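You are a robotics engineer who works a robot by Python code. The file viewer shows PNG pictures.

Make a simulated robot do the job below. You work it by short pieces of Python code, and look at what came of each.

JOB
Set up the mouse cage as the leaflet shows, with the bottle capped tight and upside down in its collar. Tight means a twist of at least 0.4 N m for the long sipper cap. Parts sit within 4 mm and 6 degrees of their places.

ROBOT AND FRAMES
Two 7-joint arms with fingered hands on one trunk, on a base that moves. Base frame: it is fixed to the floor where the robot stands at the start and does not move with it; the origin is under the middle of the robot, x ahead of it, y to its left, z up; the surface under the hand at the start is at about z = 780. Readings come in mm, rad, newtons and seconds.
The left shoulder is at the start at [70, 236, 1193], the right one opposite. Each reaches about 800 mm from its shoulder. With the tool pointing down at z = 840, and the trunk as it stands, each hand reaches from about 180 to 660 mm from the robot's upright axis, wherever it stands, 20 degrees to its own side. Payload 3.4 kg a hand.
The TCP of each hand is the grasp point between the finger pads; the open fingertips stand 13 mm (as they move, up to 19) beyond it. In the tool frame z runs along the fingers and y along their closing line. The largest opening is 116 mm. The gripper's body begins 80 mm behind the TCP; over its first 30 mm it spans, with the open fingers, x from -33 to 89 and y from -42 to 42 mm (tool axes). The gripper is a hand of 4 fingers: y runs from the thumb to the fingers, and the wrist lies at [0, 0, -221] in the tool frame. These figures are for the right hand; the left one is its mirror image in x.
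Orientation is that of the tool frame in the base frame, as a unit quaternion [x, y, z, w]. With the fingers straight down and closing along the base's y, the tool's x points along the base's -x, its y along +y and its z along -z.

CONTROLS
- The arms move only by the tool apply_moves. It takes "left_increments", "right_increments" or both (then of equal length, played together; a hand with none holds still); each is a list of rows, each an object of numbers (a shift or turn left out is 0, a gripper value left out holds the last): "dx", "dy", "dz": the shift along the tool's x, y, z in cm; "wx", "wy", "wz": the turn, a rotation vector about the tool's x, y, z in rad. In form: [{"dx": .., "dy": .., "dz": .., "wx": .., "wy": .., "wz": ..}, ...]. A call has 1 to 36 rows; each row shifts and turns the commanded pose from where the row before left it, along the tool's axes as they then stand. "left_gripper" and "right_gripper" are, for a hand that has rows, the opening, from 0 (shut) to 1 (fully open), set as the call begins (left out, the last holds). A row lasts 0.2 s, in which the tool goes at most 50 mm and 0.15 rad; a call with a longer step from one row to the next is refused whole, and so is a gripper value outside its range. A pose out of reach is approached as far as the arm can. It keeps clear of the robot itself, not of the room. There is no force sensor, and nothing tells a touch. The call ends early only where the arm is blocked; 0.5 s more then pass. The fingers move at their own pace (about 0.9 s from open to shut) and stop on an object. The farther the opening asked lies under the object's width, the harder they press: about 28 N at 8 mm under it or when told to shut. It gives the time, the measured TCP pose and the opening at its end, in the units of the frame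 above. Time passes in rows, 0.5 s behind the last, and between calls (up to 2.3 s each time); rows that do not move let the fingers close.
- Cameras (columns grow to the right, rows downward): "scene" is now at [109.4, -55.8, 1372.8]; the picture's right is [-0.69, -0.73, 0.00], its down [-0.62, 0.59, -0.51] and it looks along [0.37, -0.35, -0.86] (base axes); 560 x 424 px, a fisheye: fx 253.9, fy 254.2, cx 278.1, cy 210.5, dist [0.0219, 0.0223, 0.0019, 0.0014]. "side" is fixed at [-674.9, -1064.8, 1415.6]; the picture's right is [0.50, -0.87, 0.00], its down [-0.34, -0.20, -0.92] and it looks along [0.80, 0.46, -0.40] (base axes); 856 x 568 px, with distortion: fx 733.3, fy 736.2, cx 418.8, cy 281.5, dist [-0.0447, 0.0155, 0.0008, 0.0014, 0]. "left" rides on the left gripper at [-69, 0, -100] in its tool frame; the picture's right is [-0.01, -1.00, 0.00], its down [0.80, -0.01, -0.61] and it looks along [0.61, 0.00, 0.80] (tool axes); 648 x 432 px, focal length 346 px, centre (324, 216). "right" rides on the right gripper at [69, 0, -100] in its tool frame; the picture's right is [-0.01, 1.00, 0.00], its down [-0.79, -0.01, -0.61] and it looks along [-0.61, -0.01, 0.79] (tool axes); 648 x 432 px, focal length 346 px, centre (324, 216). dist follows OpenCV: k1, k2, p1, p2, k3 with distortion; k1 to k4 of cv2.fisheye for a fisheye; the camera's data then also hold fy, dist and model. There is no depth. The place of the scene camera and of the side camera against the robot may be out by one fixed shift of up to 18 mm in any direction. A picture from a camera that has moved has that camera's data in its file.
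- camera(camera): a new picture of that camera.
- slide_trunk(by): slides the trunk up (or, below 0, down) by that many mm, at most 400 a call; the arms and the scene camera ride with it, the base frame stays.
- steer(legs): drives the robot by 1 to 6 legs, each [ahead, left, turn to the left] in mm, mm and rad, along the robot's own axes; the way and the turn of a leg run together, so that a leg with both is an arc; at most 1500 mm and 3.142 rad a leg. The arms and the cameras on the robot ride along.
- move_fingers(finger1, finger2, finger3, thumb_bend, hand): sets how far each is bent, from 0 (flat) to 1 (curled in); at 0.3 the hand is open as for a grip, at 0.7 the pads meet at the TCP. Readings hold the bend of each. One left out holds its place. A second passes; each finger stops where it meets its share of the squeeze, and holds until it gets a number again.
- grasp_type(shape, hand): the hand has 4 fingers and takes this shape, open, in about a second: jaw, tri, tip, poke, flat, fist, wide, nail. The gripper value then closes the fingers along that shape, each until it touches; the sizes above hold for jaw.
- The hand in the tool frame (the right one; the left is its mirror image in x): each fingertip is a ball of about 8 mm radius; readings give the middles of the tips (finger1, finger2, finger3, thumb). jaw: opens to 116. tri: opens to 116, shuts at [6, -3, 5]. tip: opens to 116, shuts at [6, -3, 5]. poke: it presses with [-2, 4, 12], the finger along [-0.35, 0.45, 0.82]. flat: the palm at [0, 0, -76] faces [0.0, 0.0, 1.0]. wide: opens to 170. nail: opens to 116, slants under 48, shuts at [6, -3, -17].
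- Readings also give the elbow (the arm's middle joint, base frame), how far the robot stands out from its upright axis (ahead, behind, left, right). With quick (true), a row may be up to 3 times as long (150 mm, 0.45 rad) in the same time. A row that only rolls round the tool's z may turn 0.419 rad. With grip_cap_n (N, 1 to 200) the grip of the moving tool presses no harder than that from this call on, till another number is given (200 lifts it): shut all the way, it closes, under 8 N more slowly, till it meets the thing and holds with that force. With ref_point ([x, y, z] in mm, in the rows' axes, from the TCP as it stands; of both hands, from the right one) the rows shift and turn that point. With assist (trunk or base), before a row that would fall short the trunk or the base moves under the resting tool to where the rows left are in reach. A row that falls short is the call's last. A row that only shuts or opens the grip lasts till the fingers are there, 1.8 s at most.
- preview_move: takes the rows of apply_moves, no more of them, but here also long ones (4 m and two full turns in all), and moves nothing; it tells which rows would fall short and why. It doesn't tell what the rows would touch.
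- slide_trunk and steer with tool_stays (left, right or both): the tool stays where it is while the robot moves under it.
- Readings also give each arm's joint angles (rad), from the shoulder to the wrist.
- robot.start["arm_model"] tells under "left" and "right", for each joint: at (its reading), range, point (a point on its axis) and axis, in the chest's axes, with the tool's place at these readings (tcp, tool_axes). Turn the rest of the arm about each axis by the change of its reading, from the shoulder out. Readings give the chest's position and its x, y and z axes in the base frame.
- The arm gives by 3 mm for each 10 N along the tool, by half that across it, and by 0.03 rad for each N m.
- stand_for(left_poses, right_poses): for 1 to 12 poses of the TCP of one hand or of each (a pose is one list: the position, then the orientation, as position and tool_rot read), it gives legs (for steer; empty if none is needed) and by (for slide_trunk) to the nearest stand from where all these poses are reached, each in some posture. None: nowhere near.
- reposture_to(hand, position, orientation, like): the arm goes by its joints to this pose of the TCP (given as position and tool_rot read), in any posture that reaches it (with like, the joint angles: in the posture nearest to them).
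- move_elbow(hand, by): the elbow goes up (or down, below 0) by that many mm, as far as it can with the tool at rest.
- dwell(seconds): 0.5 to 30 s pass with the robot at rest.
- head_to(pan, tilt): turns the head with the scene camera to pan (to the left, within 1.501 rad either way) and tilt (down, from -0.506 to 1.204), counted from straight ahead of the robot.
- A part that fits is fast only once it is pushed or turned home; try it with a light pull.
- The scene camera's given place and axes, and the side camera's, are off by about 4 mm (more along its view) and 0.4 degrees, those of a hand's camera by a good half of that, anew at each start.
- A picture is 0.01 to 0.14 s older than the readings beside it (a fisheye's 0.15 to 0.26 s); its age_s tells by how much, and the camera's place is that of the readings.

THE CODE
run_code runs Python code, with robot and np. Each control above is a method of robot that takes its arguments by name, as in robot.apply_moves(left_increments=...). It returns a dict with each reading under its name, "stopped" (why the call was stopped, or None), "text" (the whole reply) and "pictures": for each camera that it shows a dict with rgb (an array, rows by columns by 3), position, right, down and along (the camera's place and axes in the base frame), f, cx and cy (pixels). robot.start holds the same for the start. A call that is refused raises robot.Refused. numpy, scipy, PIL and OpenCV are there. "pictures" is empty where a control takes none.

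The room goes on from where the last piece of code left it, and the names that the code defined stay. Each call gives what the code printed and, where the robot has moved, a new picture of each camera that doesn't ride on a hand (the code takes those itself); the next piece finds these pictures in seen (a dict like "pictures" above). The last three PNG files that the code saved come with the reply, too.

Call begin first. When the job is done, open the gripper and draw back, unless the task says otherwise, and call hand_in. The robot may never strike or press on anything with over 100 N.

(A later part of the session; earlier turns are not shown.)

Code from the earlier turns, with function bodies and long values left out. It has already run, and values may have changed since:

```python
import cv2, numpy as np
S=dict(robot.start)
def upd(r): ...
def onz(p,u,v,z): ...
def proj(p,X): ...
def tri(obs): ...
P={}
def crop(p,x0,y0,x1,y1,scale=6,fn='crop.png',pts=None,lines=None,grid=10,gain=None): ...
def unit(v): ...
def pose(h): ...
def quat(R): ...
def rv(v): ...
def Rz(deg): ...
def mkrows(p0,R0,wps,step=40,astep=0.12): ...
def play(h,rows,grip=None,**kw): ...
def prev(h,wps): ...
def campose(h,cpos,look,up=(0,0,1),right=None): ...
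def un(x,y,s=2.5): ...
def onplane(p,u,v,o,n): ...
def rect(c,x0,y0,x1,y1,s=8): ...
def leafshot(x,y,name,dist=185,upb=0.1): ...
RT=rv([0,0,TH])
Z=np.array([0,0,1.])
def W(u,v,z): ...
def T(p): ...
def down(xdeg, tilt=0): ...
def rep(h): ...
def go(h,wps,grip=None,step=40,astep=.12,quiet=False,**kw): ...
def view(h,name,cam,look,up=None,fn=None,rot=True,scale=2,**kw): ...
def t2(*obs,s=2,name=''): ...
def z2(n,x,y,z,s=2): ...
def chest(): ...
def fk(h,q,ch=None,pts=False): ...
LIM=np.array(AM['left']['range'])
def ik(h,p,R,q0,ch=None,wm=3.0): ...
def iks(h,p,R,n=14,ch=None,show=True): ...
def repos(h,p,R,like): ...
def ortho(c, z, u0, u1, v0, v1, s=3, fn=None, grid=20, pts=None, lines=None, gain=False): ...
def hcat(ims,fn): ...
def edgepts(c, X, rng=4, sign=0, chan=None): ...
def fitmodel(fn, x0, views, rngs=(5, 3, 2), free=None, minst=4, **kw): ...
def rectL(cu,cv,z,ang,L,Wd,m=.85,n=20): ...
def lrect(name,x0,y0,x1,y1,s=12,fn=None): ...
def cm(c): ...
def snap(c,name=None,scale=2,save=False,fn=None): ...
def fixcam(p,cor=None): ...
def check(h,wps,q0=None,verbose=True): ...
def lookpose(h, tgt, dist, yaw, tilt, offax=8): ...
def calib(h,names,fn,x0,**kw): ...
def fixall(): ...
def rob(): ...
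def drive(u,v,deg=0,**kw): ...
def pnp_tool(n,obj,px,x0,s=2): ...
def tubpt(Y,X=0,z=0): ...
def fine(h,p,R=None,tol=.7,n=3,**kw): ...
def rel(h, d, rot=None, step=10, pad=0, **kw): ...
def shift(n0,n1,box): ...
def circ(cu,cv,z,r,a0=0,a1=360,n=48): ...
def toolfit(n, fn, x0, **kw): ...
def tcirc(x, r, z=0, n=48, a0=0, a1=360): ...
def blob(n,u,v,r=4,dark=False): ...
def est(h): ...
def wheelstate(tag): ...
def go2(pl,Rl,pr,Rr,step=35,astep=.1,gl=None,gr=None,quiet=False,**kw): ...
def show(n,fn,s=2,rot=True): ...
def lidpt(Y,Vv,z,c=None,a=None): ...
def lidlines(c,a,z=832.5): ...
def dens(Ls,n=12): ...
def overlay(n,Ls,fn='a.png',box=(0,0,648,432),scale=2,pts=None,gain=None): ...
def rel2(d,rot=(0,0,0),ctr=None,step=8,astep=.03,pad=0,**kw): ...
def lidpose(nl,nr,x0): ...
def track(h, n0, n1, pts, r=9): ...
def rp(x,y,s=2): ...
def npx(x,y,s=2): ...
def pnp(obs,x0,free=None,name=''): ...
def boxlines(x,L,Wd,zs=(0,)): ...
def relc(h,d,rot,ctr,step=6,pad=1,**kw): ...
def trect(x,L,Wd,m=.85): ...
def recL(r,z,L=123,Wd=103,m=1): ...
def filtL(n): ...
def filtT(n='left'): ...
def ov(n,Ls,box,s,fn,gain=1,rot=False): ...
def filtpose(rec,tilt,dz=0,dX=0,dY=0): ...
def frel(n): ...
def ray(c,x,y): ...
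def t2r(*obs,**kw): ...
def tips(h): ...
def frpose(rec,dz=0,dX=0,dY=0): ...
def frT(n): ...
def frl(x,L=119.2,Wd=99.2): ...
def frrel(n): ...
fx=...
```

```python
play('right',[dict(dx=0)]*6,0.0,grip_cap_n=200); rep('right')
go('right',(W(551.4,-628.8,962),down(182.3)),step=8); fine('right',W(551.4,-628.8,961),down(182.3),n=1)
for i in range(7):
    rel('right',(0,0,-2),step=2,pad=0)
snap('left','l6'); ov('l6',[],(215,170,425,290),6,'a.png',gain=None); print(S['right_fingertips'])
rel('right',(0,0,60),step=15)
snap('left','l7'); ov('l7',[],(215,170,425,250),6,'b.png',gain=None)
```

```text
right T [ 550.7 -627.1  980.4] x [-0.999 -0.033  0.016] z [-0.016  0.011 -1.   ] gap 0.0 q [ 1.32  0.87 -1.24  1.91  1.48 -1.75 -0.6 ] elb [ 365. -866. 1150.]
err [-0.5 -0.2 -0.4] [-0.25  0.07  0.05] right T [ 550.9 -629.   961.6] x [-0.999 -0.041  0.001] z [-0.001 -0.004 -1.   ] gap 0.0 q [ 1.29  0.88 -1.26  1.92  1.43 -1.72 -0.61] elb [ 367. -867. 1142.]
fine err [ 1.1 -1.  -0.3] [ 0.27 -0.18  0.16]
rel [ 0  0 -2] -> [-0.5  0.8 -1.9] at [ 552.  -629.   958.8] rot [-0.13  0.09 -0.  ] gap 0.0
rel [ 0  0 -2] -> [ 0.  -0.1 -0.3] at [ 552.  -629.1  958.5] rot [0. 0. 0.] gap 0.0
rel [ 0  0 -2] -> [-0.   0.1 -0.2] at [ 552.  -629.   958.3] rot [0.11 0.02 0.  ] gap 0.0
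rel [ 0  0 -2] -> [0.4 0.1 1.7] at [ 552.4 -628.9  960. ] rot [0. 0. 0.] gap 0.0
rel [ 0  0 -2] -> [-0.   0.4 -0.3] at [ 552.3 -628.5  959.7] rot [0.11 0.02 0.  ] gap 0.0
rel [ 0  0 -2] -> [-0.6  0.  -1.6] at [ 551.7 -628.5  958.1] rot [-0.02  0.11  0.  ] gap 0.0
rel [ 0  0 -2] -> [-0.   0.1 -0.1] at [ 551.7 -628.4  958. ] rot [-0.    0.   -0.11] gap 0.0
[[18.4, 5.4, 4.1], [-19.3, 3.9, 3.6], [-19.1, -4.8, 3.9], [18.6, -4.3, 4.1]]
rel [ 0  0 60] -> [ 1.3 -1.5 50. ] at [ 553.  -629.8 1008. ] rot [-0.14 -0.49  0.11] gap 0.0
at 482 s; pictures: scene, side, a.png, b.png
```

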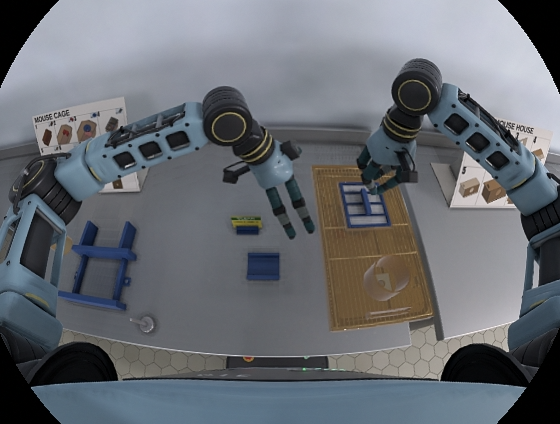

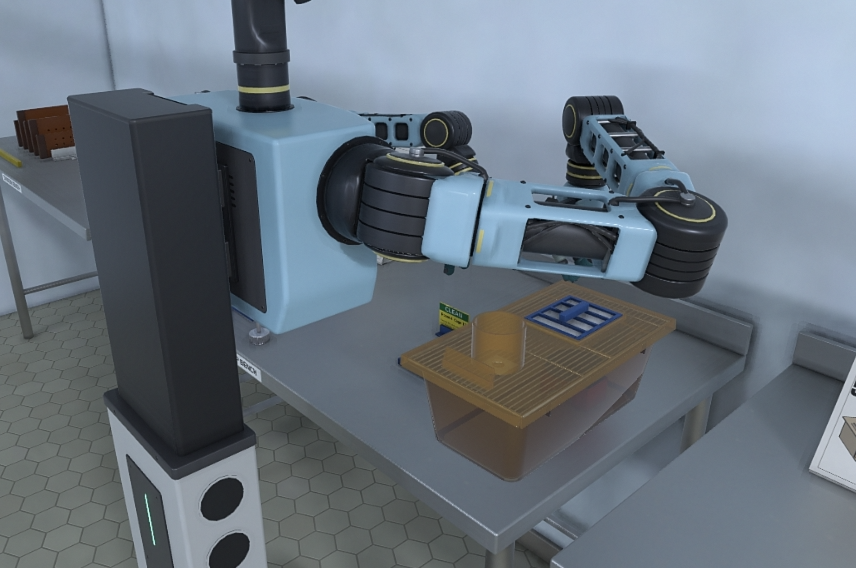

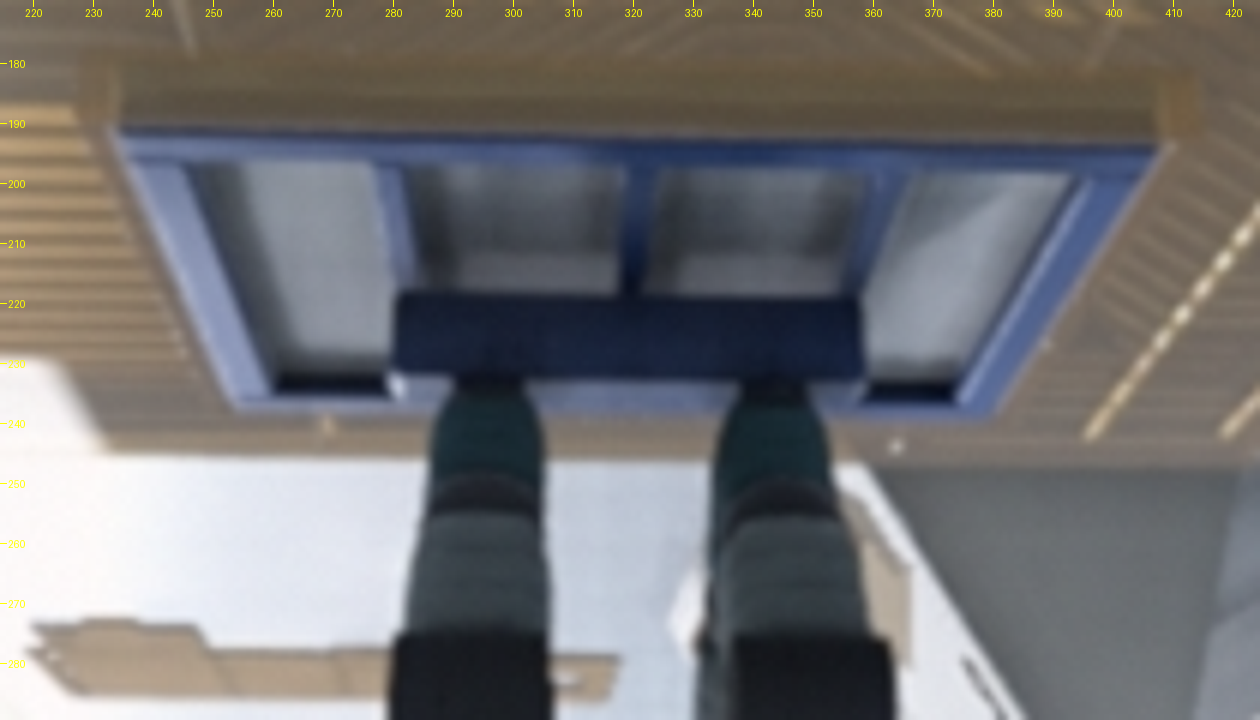

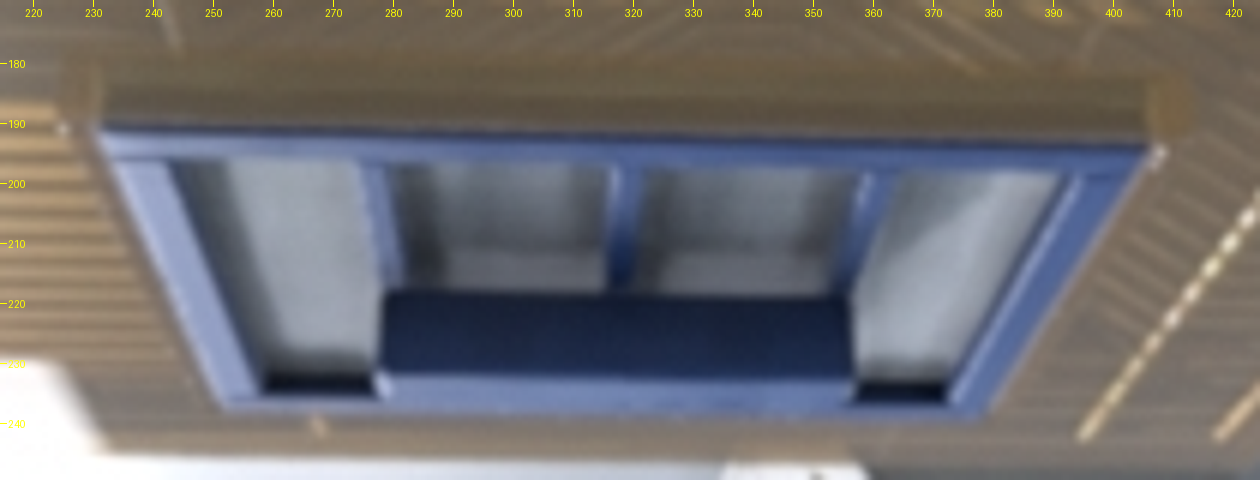

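```python
wl=[(W(500,-330,1060),down(-30)),(W(480,-150,1060),down(0))]
print(check('left',wl)); go('left',wl)
wr=[(W(520,-700,1070),down(180))]
go('right',wr,grip=0.6)
upd(robot.grasp_type(shape='jaw',hand='left'))
drive(-60,-439); drive(-60,130)
print(LIM); rep('left'); rep('right')
snap('scene','s2',fn='a.png')
```

```text
chk [ 500. -330. 1060.] [ 1.96  0.69 -1.71  1.99  1.89 -1.56 -0.82] m 0.45 e 0.0
  chk [ 480. -150. 1060.] [ 1.88  1.31 -1.61  2.15  1.78 -1.75 -0.72] m 0.26 e 0.0
(np.float64(0.2615136478872444), np.float64(0.02651121001911149))
err [ 0.1  1.1 -2.5] [-0.13  0.09 -0.08] left T [ 480.1 -148.9 1057.5] x [ 1.    -0.001 -0.002] z [-0.002 -0.002 -1.   ] gap 164.1 q [ 1.62  1.32 -1.33  2.17  1.74 -1.8  -0.71] elb [ 263.   56. 1205.]
err [ 0.1  2.6 -0.9] [0.09 0.13 0.15] right T [ 520.1 -697.4 1069.1] x [-1.    -0.003  0.002] z [-0.002  0.002 -1.   ] gap 67.9 q [ 1.42  1.1  -1.09  2.    1.66 -1.92 -0.66] elb [ 319. -906. 1187.]
robot [ -60.2 -438.6    0.3] [467.0, 263.0, 562.0, 540.0]
robot [-58.6 123.8   0.3] [469.0, 263.0, 560.0, 541.0]
[[-1.152  2.967]
 [-0.401  2.566]
 [-2.566  2.566]
 [ 0.035  2.513]
 [-2.862  2.862]
 [-2.007  2.007]
 [-3.002  3.002]]
left T [ 319.   415.7 1058. ] x [ 1.     0.001 -0.002] z [-0.002 -0.002 -1.   ] gap 114.4 q [ 1.62  1.32 -1.33  2.16  1.74 -1.8  -0.72] elb [ 100.  621. 1205.]
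right T [ 362.4 -134.7 1069.8] x [-1.    -0.007  0.004] z [-0.004 -0.001 -1.   ] gap 68.0 q [ 1.42  1.09 -1.09  2.    1.66 -1.92 -0.66] elb [ 164. -339. 1185.]
at 493 s; pictures: scene, side, a.png
```

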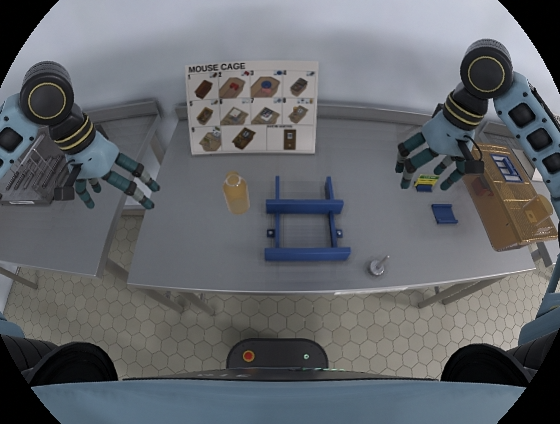

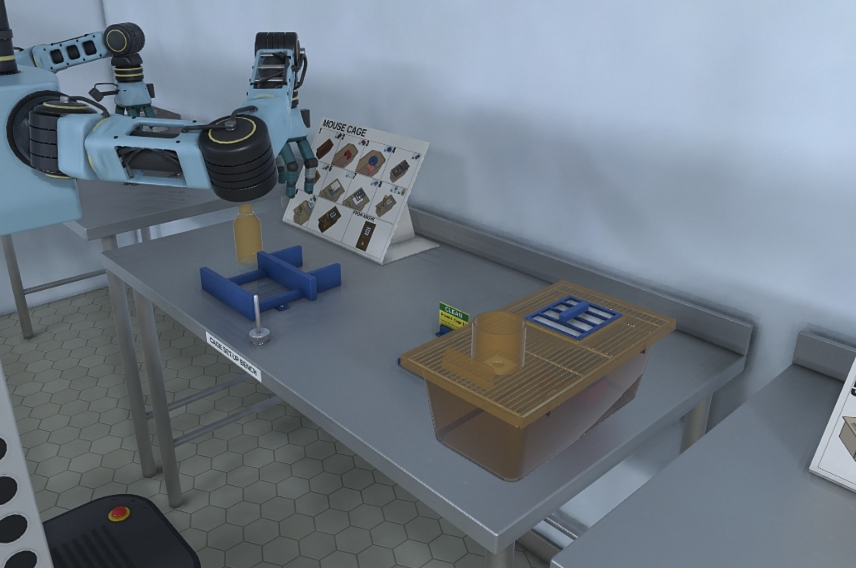

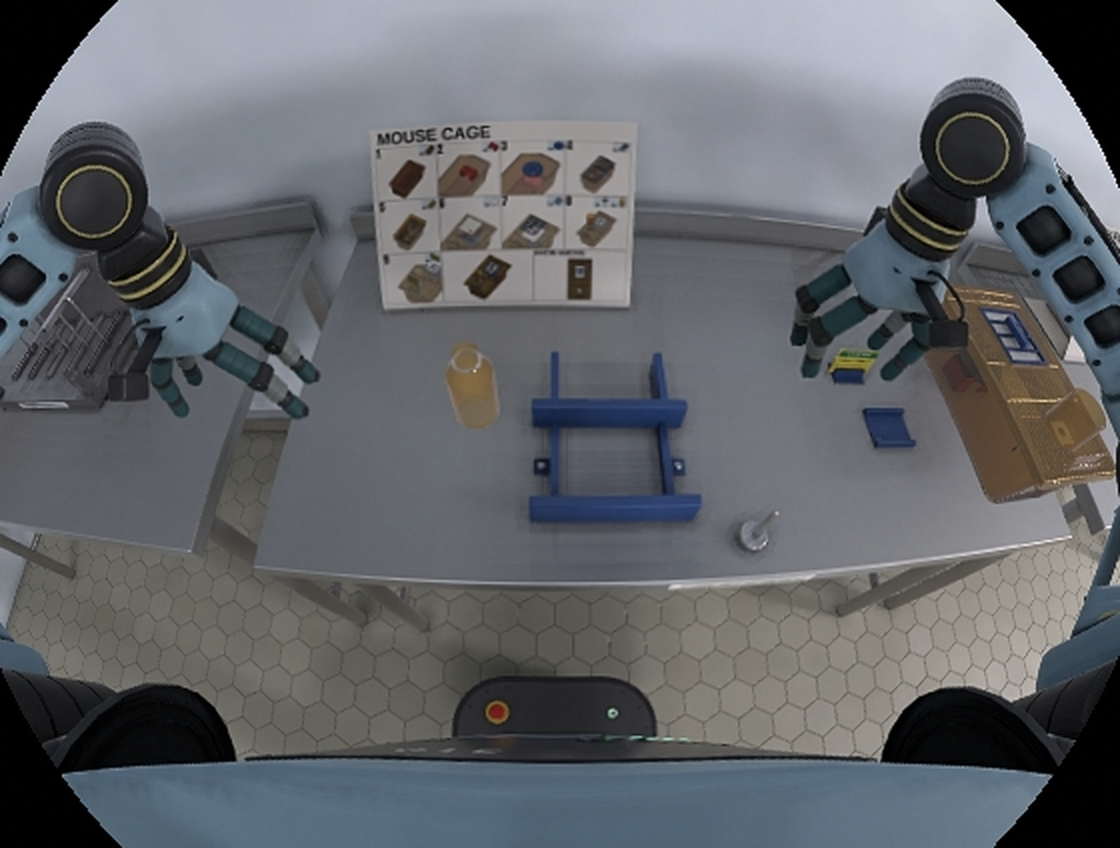

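```python
w1=(W(295,-122,905),down(180)); w2=lookpose('right',(289,-122,815),200,90,62,2)
print(T(w2[0]).round(),T(w2[1][:,2]).round(2)); print(check('right',[w1,(W(289,-150,930),down(250)),w2]))
go('right',w1,grip=1.0); snap('right','c0'); show('c0','a.png')
wl=lookpose('left',(479,242,865),230,-20,62,2); print(T(wl[0]).round(),T(wl[1][:,2]).round(2)); print(check('left',[wl]))
```

```text
[ 290. -192.  851.] [-0.    0.45 -0.89]
  chk [ 295. -122.  905.] [ 1.22  1.29 -1.46  2.29  1.35 -1.47 -0.56] m 0.22 e 0.0
  chk [ 289. -150.  930.] [ 1.21  1.41 -1.36  2.33  1.43 -1.5  -1.87] m 0.19 e 0.0
  chk [ 290. -192.  851.] [ 0.58  1.6  -1.08  1.99  1.9  -0.96 -2.97] m 0.03 e 0.1
(np.float64(0.030913189351651216), np.float64(0.06786811682400087))
err [-0.8  2.2 -0.6] [-0.3  -0.28 -0.08] right T [ 294.2 -119.8  904.4] x [-1.     0.001 -0.005] z [ 0.005 -0.005 -1.   ] gap 115.8 q [ 1.04  1.28 -1.27  2.31  1.32 -1.52 -0.54] elb [ 110. -365. 1149.]
[390. 274. 914.] [ 0.42 -0.15 -0.89]
  chk [390. 274. 914.] [ 1.12  1.01 -1.39  2.24  0.89 -1.26 -0.66] m 0.27 e 0.0
(np.float64(0.2313748999301133), np.float64(0.037263635218016324))
at 494 s; pictures: scene, side, a.png
```

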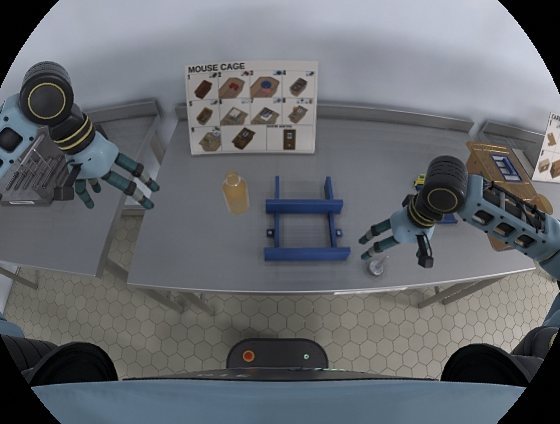

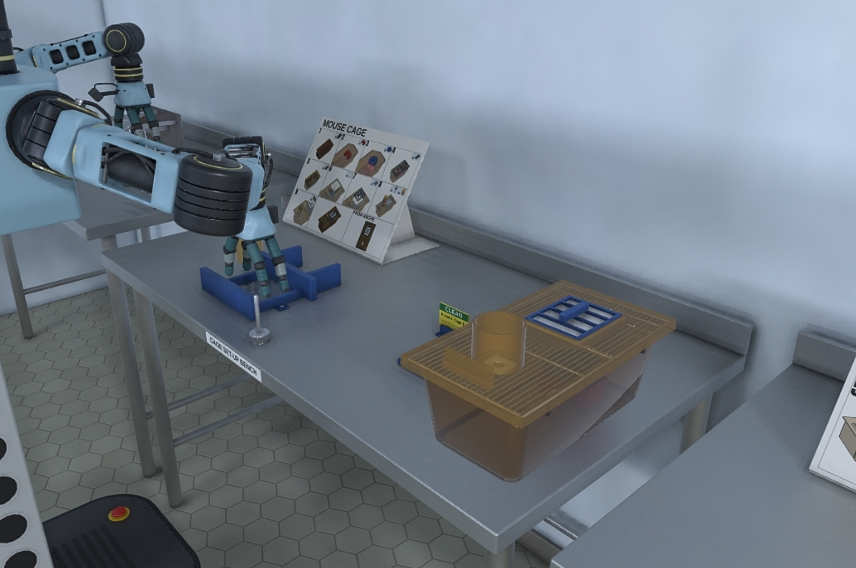

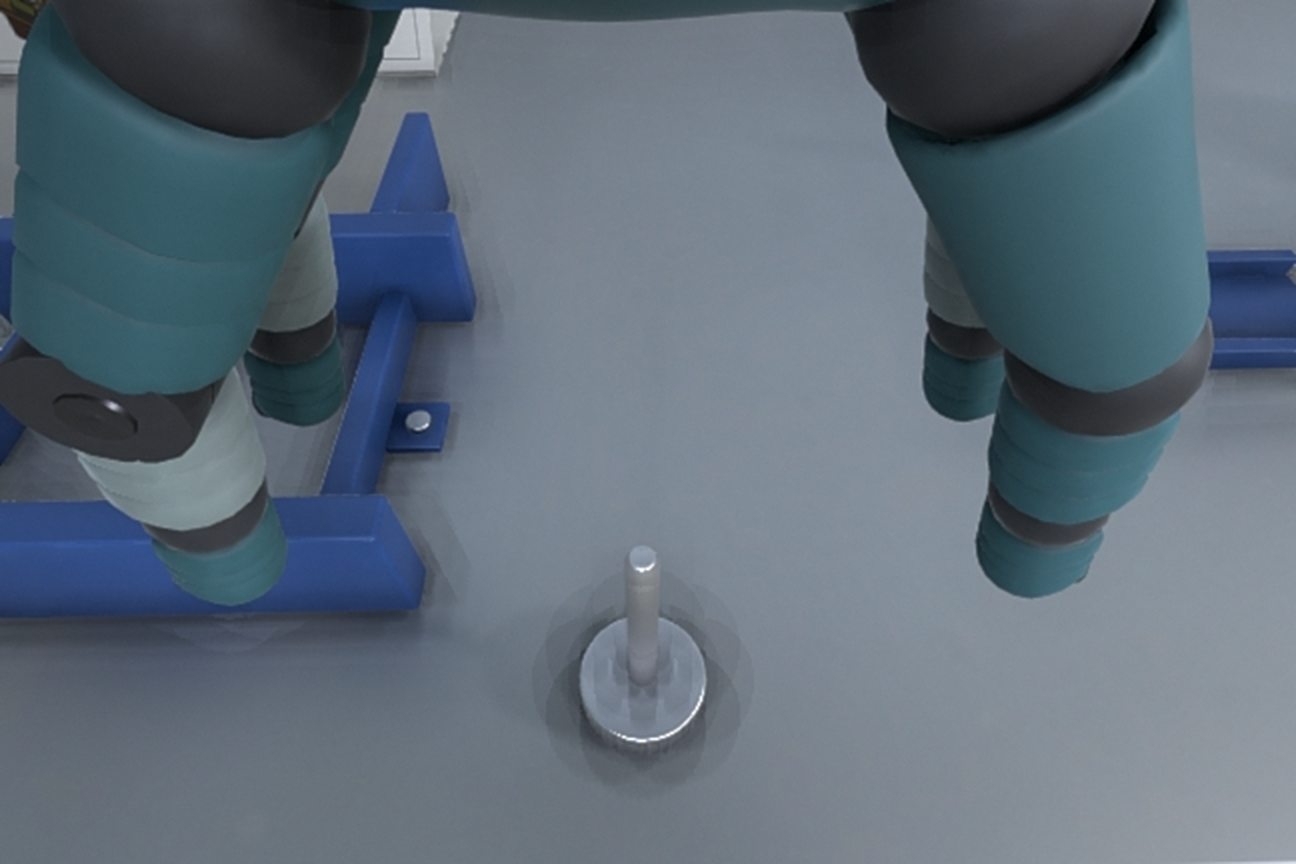

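```python
w2=lookpose('right',(289,-122,815),185,65,68,2); print(T(w2[0]).round(),T(w2[1][:,2]).round(2))
wp=[(W(280,-165,930),down(235)),w2]; print(check('right',wp))
go('right',wp); snap('right','c1'); show('c1','a.png')
go('left',[(W(360,330,1000),down(-20)),wl]); snap('left','b0'); show('b0','b.png')
```

```text
[ 264. -176.  838.] [ 0.23  0.49 -0.84]
  chk [ 280. -165.  930.] [ 1.06  1.48 -1.21  2.35  1.43 -1.49 -1.66] m 0.17 e 0.0
  chk [ 264. -176.  838.] [ 0.85  1.77 -1.55  2.18  1.88 -0.54 -2.67] m 0.33 e 0.1
(np.float64(0.16509688906144415), np.float64(0.06773177721462545))
err [-0.3  0.5 -0.1] [ 0.24  0.33 -0.32] right T [ 264.2 -175.9  837.6] x [-0.356 -0.762 -0.541] z [ 0.226  0.491 -0.841] gap 115.8 q [ 0.93  1.77 -1.63  2.19  1.86 -0.55 -2.65] elb [  -7. -382. 1211.]
err [-1.6 -0.2  1.7] [ 0.03  0.24 -0.12] left T [388.2 273.3 915.7] x [ 0.838 -0.315  0.446] z [ 0.42  -0.152 -0.895] gap 114.4 q [ 1.32  1.03 -1.58  2.26  0.94 -1.2  -0.61] elb [ 167.  583. 1146.]
at 500 s; pictures: scene, side, a.png, b.png
```

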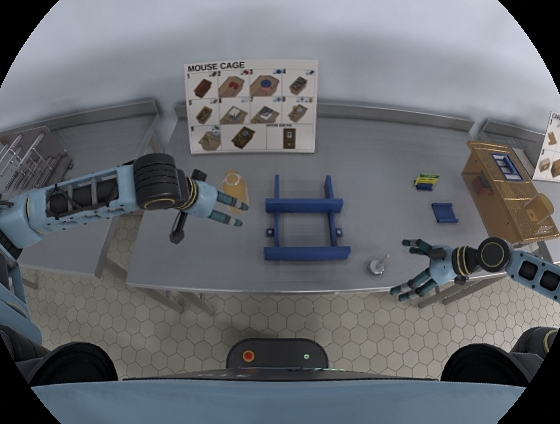

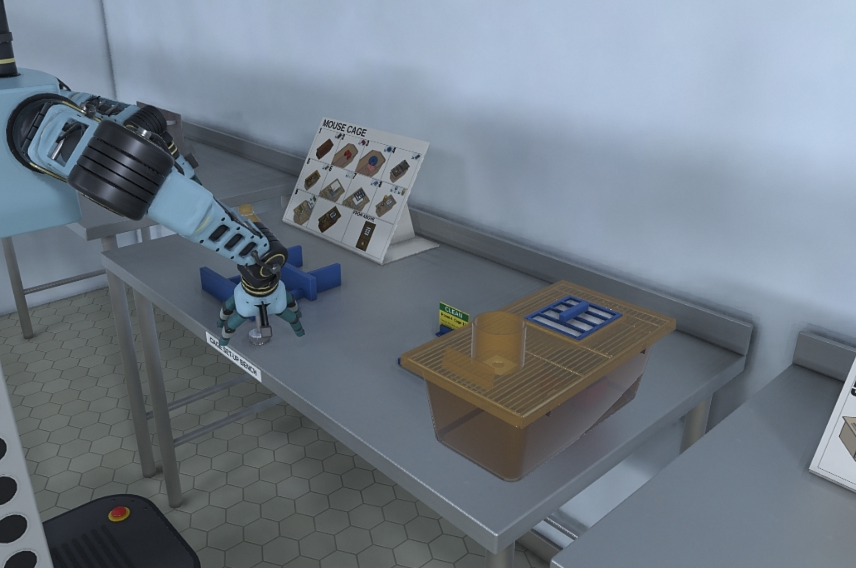

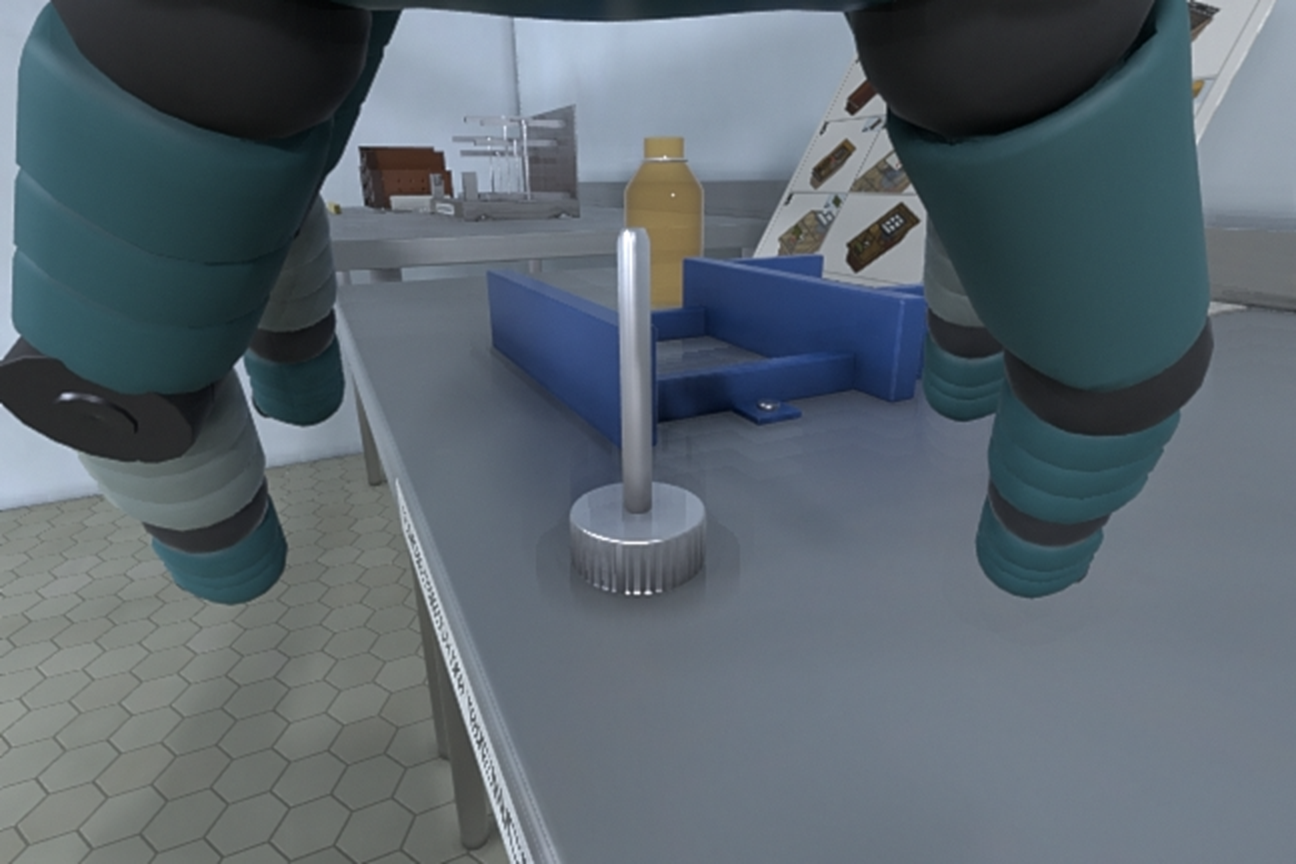

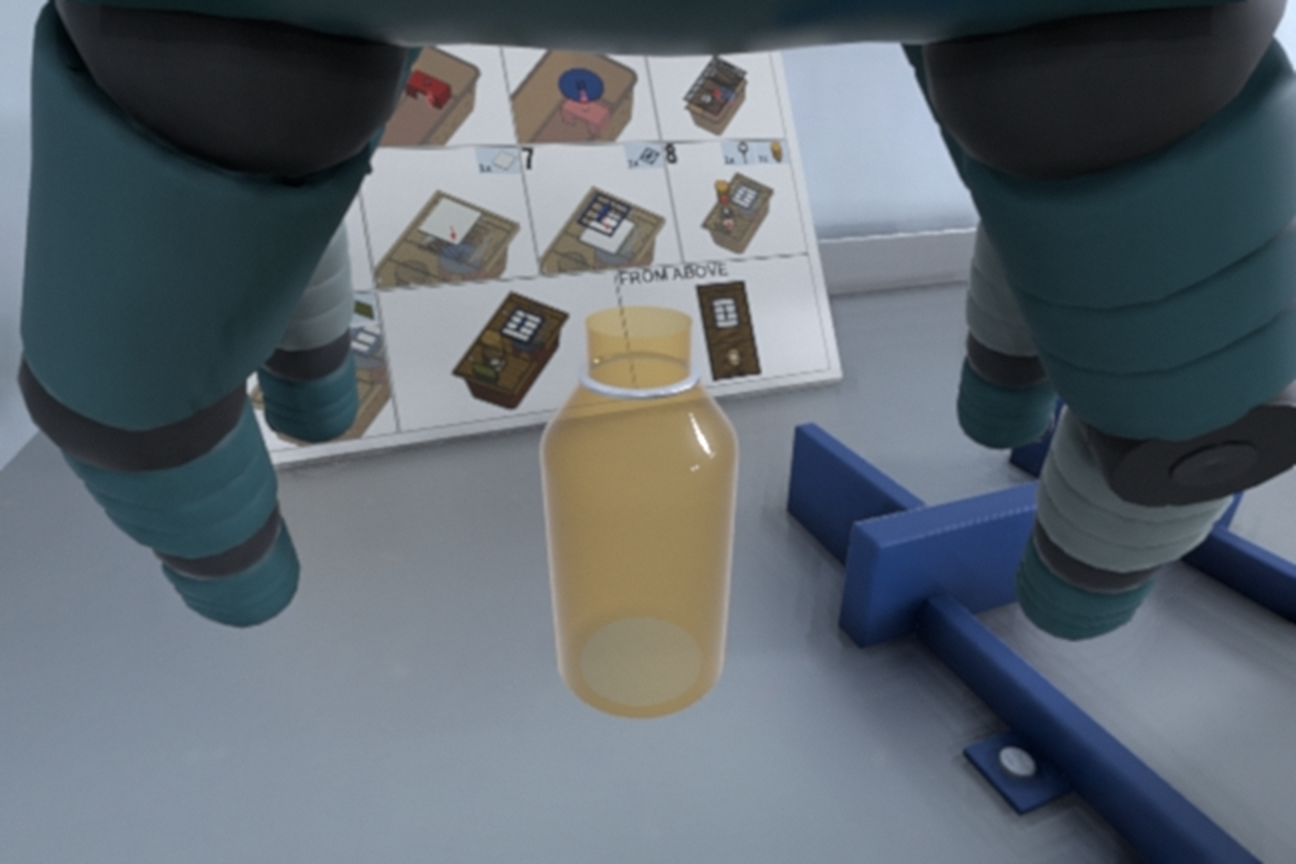

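```python
tip=t2r(('c0',643,558),('c1',632,229),name='sipper tip')
cp=fitmodel(lambda x:[circ(x[0],x[1],x[2],x[3])],[289,-122,797,19],['c0','c1'])
ov('c1',[circ(*cp),circ(cp[0],cp[1],780,cp[3]),np.array([[cp[0],cp[1],780],[cp[0],cp[1],tip[2]]])],(270,110,390,330),5,'a.png',gain=None)
ov('c0',[circ(*cp),circ(cp[0],cp[1],780,cp[3]),np.array([[cp[0],cp[1],780],[cp[0],cp[1],tip[2]]])],(270,40,390,170),6,'b.png',gain=None)
t2r(('b0',639,374),('c1',664,159),name='neck ring centre'); t2r(('b0',639,319),('c1',664,138),name='top centre')
t2r(('b0',639,447),('c1',664,189),name='shoulder')
```

```text
sipper tip [ 289.1 -122.3  870.1] [ 0.2 -0.6] [-0.5  0.3]
fit [ 289.54 -121.96  794.62   18.86] mad 0.26 {'c0': [-0.0], 'c1': [-0.1]}
neck ring centre [479.9 244.1 896.6] [ 0.  -0.1] [0.  0.1]
top centre [480.2 244.  912.9] [ 0.2 -1.8] [-0.2  0.8]
shoulder [479.3 244.5 873.1] [-0.1  2. ] [ 0.4 -0.7]
at 500 s; pictures: a.png, b.png
```

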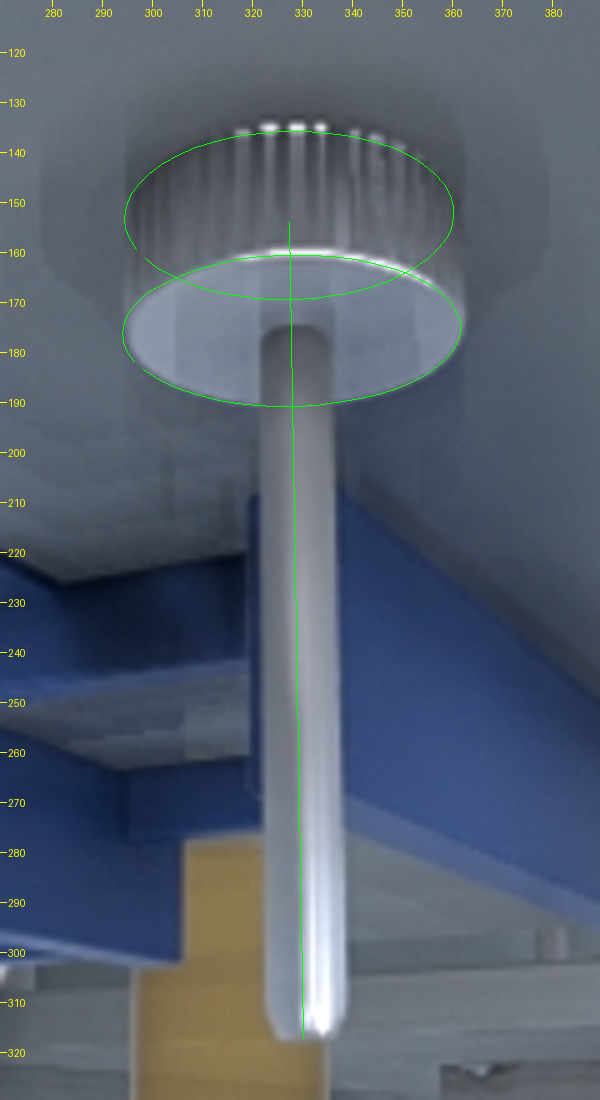

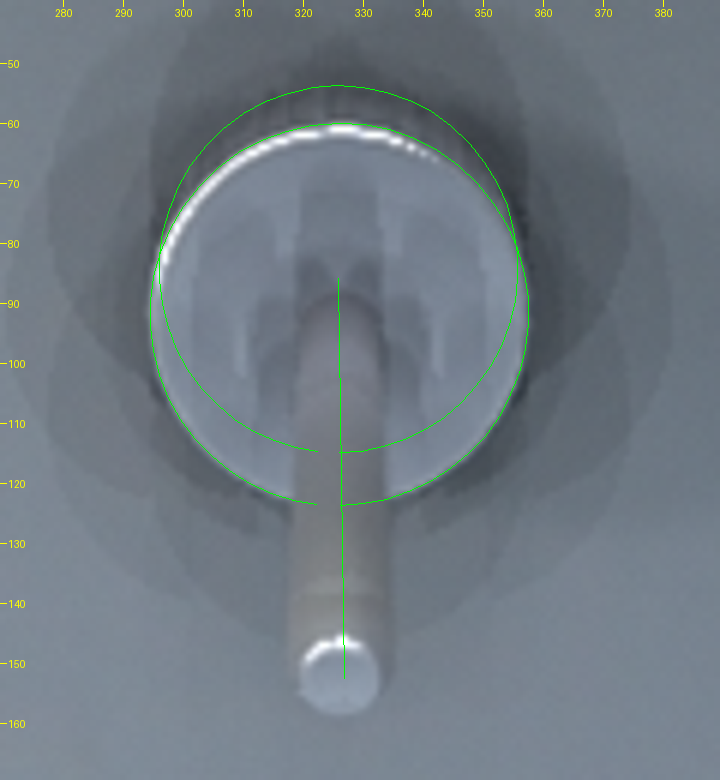

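```python
def side(h,phi,tilt=0,roll=0):
    # tool z horizontal at azimuth phi (pitched down by tilt), camera up; roll about tool z
    z=RT@Rz(phi)@np.array([np.cos(np.radians(tilt)),0,-np.sin(np.radians(tilt))])
    up=unit(Z-z*(Z@z)); x=-up if h=='left' else up
    return np.stack([x,np.cross(z,x),z],1)@rv([0,0,np.radians(roll)])
def chat(ru,rv_,dz=0):
    c0,C=chest(); r=rob(); return (c0+W(ru-r[0],rv_-r[1],dz),C)
ql=np.array(S['left_joint angles']); qr=np.array([1.4,.9,-1.2,1.9,1.5,-1.7,-.6])
for ru,rv_ in [(0,200),(30,180),(60,150)]:
    ch=chat(ru,rv_)
    for phi in (-20,-45,-70):
        q=ql.copy()
        for tl in (60,45,30,15,5):
            q,e,m=ik('left',W(480,244,848),side('left',phi,tl),q,ch)
        pts=fk('left',q,ch,True)[2]
        print(ru,rv_,'L',phi,q.round(2),round(e,1),round(m,2),'elb',T(pts[3]).round(),'wr',T(pts[5]).round())
    q=qr.copy()
    for xd in (180,240,300,180,90,0,-20):
        q,e,m=ik('right',W(480,244,925),down(xd),q,ch)
        if xd in(300,-20): print('    R',xd,q.round(2),round(e,1),round(m,2),T(fk('right',q,ch,True)[2][3]).round())
```

```text
0 200 L -20 [ 0.75  0.64 -1.78  1.81 -1.01 -1.1  -2.71] 0.0 0.3 elb [ 221.  582. 1013.] wr [273. 319. 867.]
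0 200 L -45 [ 0.23  0.73 -1.    1.74  0.97  0.23  1.22] 0.0 0.77 elb [129. 605. 980.] wr [324. 400. 867.]
0 200 L -70 [ 0.07  0.28 -0.27  1.46  1.82 -1.   -0.07] 0.0 0.68 elb [111. 508. 928.] wr [405. 451. 867.]
    R 300 [ 1.54  0.09 -1.67  1.28  1.57 -1.46 -2.47] 0.0 0.49 [ 343.  -27. 1179.]
    R -20 [ 1.11  0.01 -1.09  1.28  0.97 -1.84  3.  ] 0.1 0.0 [ 320.   -7. 1081.]
30 180 L -20 [ 0.62  0.74 -1.71  1.9  -1.11 -1.09 -2.73] 0.0 0.27 elb [ 220.  584. 1008.] wr [273. 319. 867.]
30 180 L -45 [ 0.14  0.83 -0.99  1.84  0.99  0.28  1.19] 0.0 0.67 elb [138. 606. 992.] wr [324. 400. 867.]
30 180 L -70 [-0.05  0.31 -0.2   1.58  1.83 -1.03 -0.07] 0.0 0.72 elb [109. 499. 927.] wr [405. 451. 867.]
    R 300 [ 1.55  0.07 -1.68  1.36  1.57 -1.46 -2.36] 0.0 0.47 [ 373.  -40. 1181.]
    R -20 [ 2.07 -0.19 -2.34  1.36  2.39 -0.97  3.  ] 0.1 0.0 [ 340.   21. 1301.]
60 150 L -20 [ 0.43  0.87 -1.57  2.   -1.25 -1.03 -2.73] 0.0 0.28 elb [ 206.  581. 1009.] wr [273. 319. 867.]
60 150 L -45 [ 0.09  0.98 -1.02  1.92  1.01  0.38  1.2 ] 0.0 0.6 elb [ 154.  603. 1019.] wr [324. 400. 867.]
60 150 L -70 [-0.17  0.35 -0.11  1.67  1.86 -1.09 -0.09] 0.0 0.75 elb [108. 480. 931.] wr [405. 451. 867.]
    R 300 [ 1.55 -0.01 -1.68  1.38  1.57 -1.46 -2.26] 0.0 0.39 [ 402.  -49. 1181.]
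    R -20 [ 2.17 -0.33 -2.4   1.38  2.57 -0.9   3.  ] 0.2 0.0 [ 348.   28. 1316.]
at 500 s; pictures: none, as the robot has not moved
```

```python
go('right',[(W(280,-165,930),down(235)),(W(289.5,-122,915),down(180))])
play('right',[dict(dx=0)]*6,0.42,grip_cap_n=200); rep('right'); print(S['right_fingertips'])
go('right',(W(289.5,-122,812),down(180)),step=20); fine('right',W(289.5,-122,810),down(180),n=1)
snap('right','c2'); show('c2','a.png')
cp2=fitmodel(lambda x:[circ(x[0],x[1],x[2],x[3])],cp,['c2'],free=[0,1]); print(T(P['c2']['tool'][0]))
```

```text
err [-1.2 -0.4  0. ] [0.23 0.04 0.15] right T [ 288.3 -122.4  915. ] x [-1.    -0.003  0.001] z [-0.001  0.004 -1.   ] gap 115.8 q [ 1.02  1.3  -1.2   2.34  1.36 -1.55 -0.55] elb [ 106. -365. 1147.]
right T [ 288.1 -122.6  915. ] x [-1.    -0.003 -0.001] z [ 0.001  0.006 -1.   ] gap 48.7 q [ 1.02  1.31 -1.2   2.35  1.36 -1.55 -0.55] elb [ 105. -368. 1151.]
[[19.9, 31.9, 5.3], [-19.5, 33.5, 4.8], [-19.3, -32.1, 5.9], [18.5, -32.2, 5.0]]
err [-1.   0.3 -0.7] [-0.38  0.17  0.28] right T [ 288.5 -121.7  811.3] x [-1.    -0.005  0.003] z [-0.003 -0.007 -1.   ] gap 48.7 q [ 0.88  1.22 -1.39  2.19  1.1  -1.34 -0.56] elb [ 114. -355. 1117.]
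fine err [ 1.1 -0.4  0.6] [ 0.04 -0.23 -0.19]
fit [ 289.63 -121.64  794.62   18.86] mad 0.2 {'c2': [0.2]}
[ 290.439 -121.491  809.947]
at 508 s; pictures: scene, side, a.png
```

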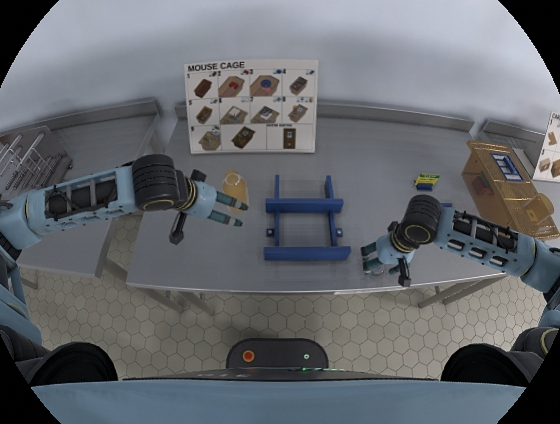

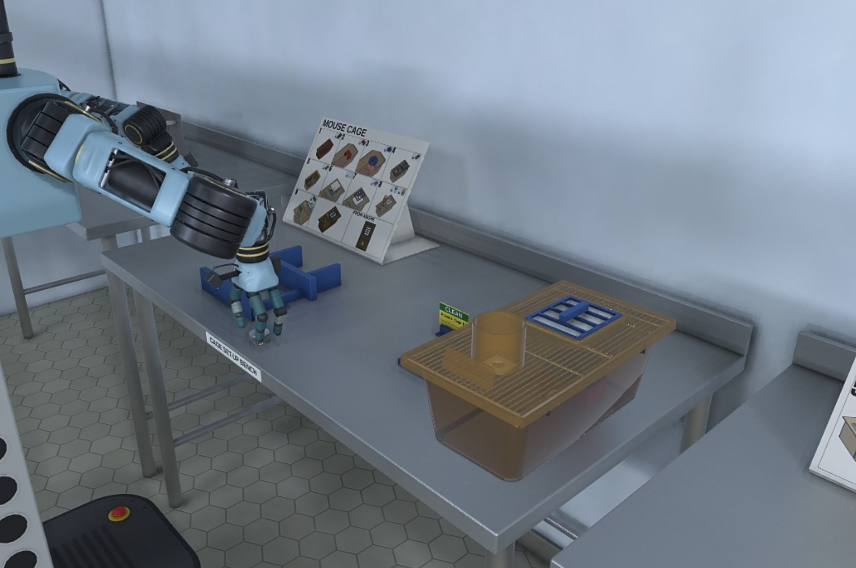

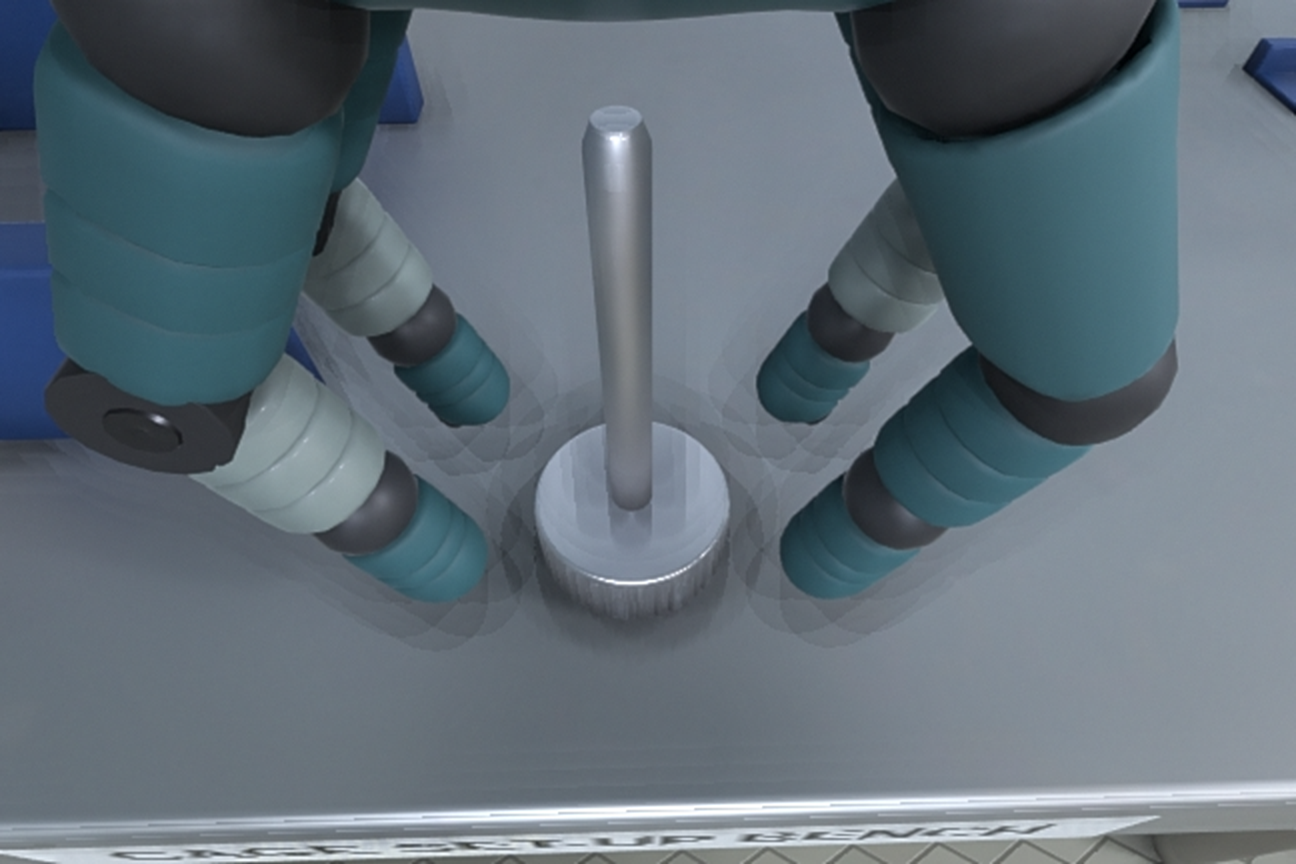

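```python
rel('right',(-0.6,0,-9),step=4,pad=1); rel('right',(0,0,-3),step=3,pad=1); rel('right',(0,0,-2),step=3,pad=1)
snap('right','c3'); show('c3','a.png'); print(T(P['c3']['tool'][0]),S['right_fingertips'])
play('right',[dict(dx=0)]*6,0.15,grip_cap_n=12); rep('right'); print(S['right_fingertips'],S['right_bend'])
snap('right','c4'); show('c4','b.png')
```

```text
rel [-0.6  0.  -9. ] -> [-1.1 -0.2 -8.7] at [ 289.5 -122.6  801.9] rot [ 0.13 -0.1   0.  ] gap 48.7
rel [ 0  0 -3] -> [ 0.2  0.9 -3.9] at [ 289.7 -121.7  798. ] rot [-0.13  0.1  -0.  ] gap 48.7
rel [ 0  0 -2] -> [-0.2 -1.4 -0.6] at [ 289.5 -123.1  797.4] rot [0. 0. 0.] gap 48.7
[ 289.306 -122.735  797.275] [[19.9, 31.9, 5.3], [-19.5, 33.5, 4.8], [-19.3, -32.1, 5.9], [18.5, -32.2, 5.0]]
right T [ 289.5 -123.   797.3] x [-1.     0.003 -0.006] z [ 0.006  0.003 -1.   ] gap 21.5 q [ 0.85  1.2  -1.4   2.16  1.07 -1.3  -0.55] elb [ 111. -354. 1113.]
[[19.4, 15.1, 3.1], [-19.9, 15.0, 4.1], [-18.6, -14.4, 3.0], [19.0, -14.5, 3.1]] [0.65, 0.66, 0.65, 0.63]
at 512 s; pictures: scene, side, a.png, b.png
```

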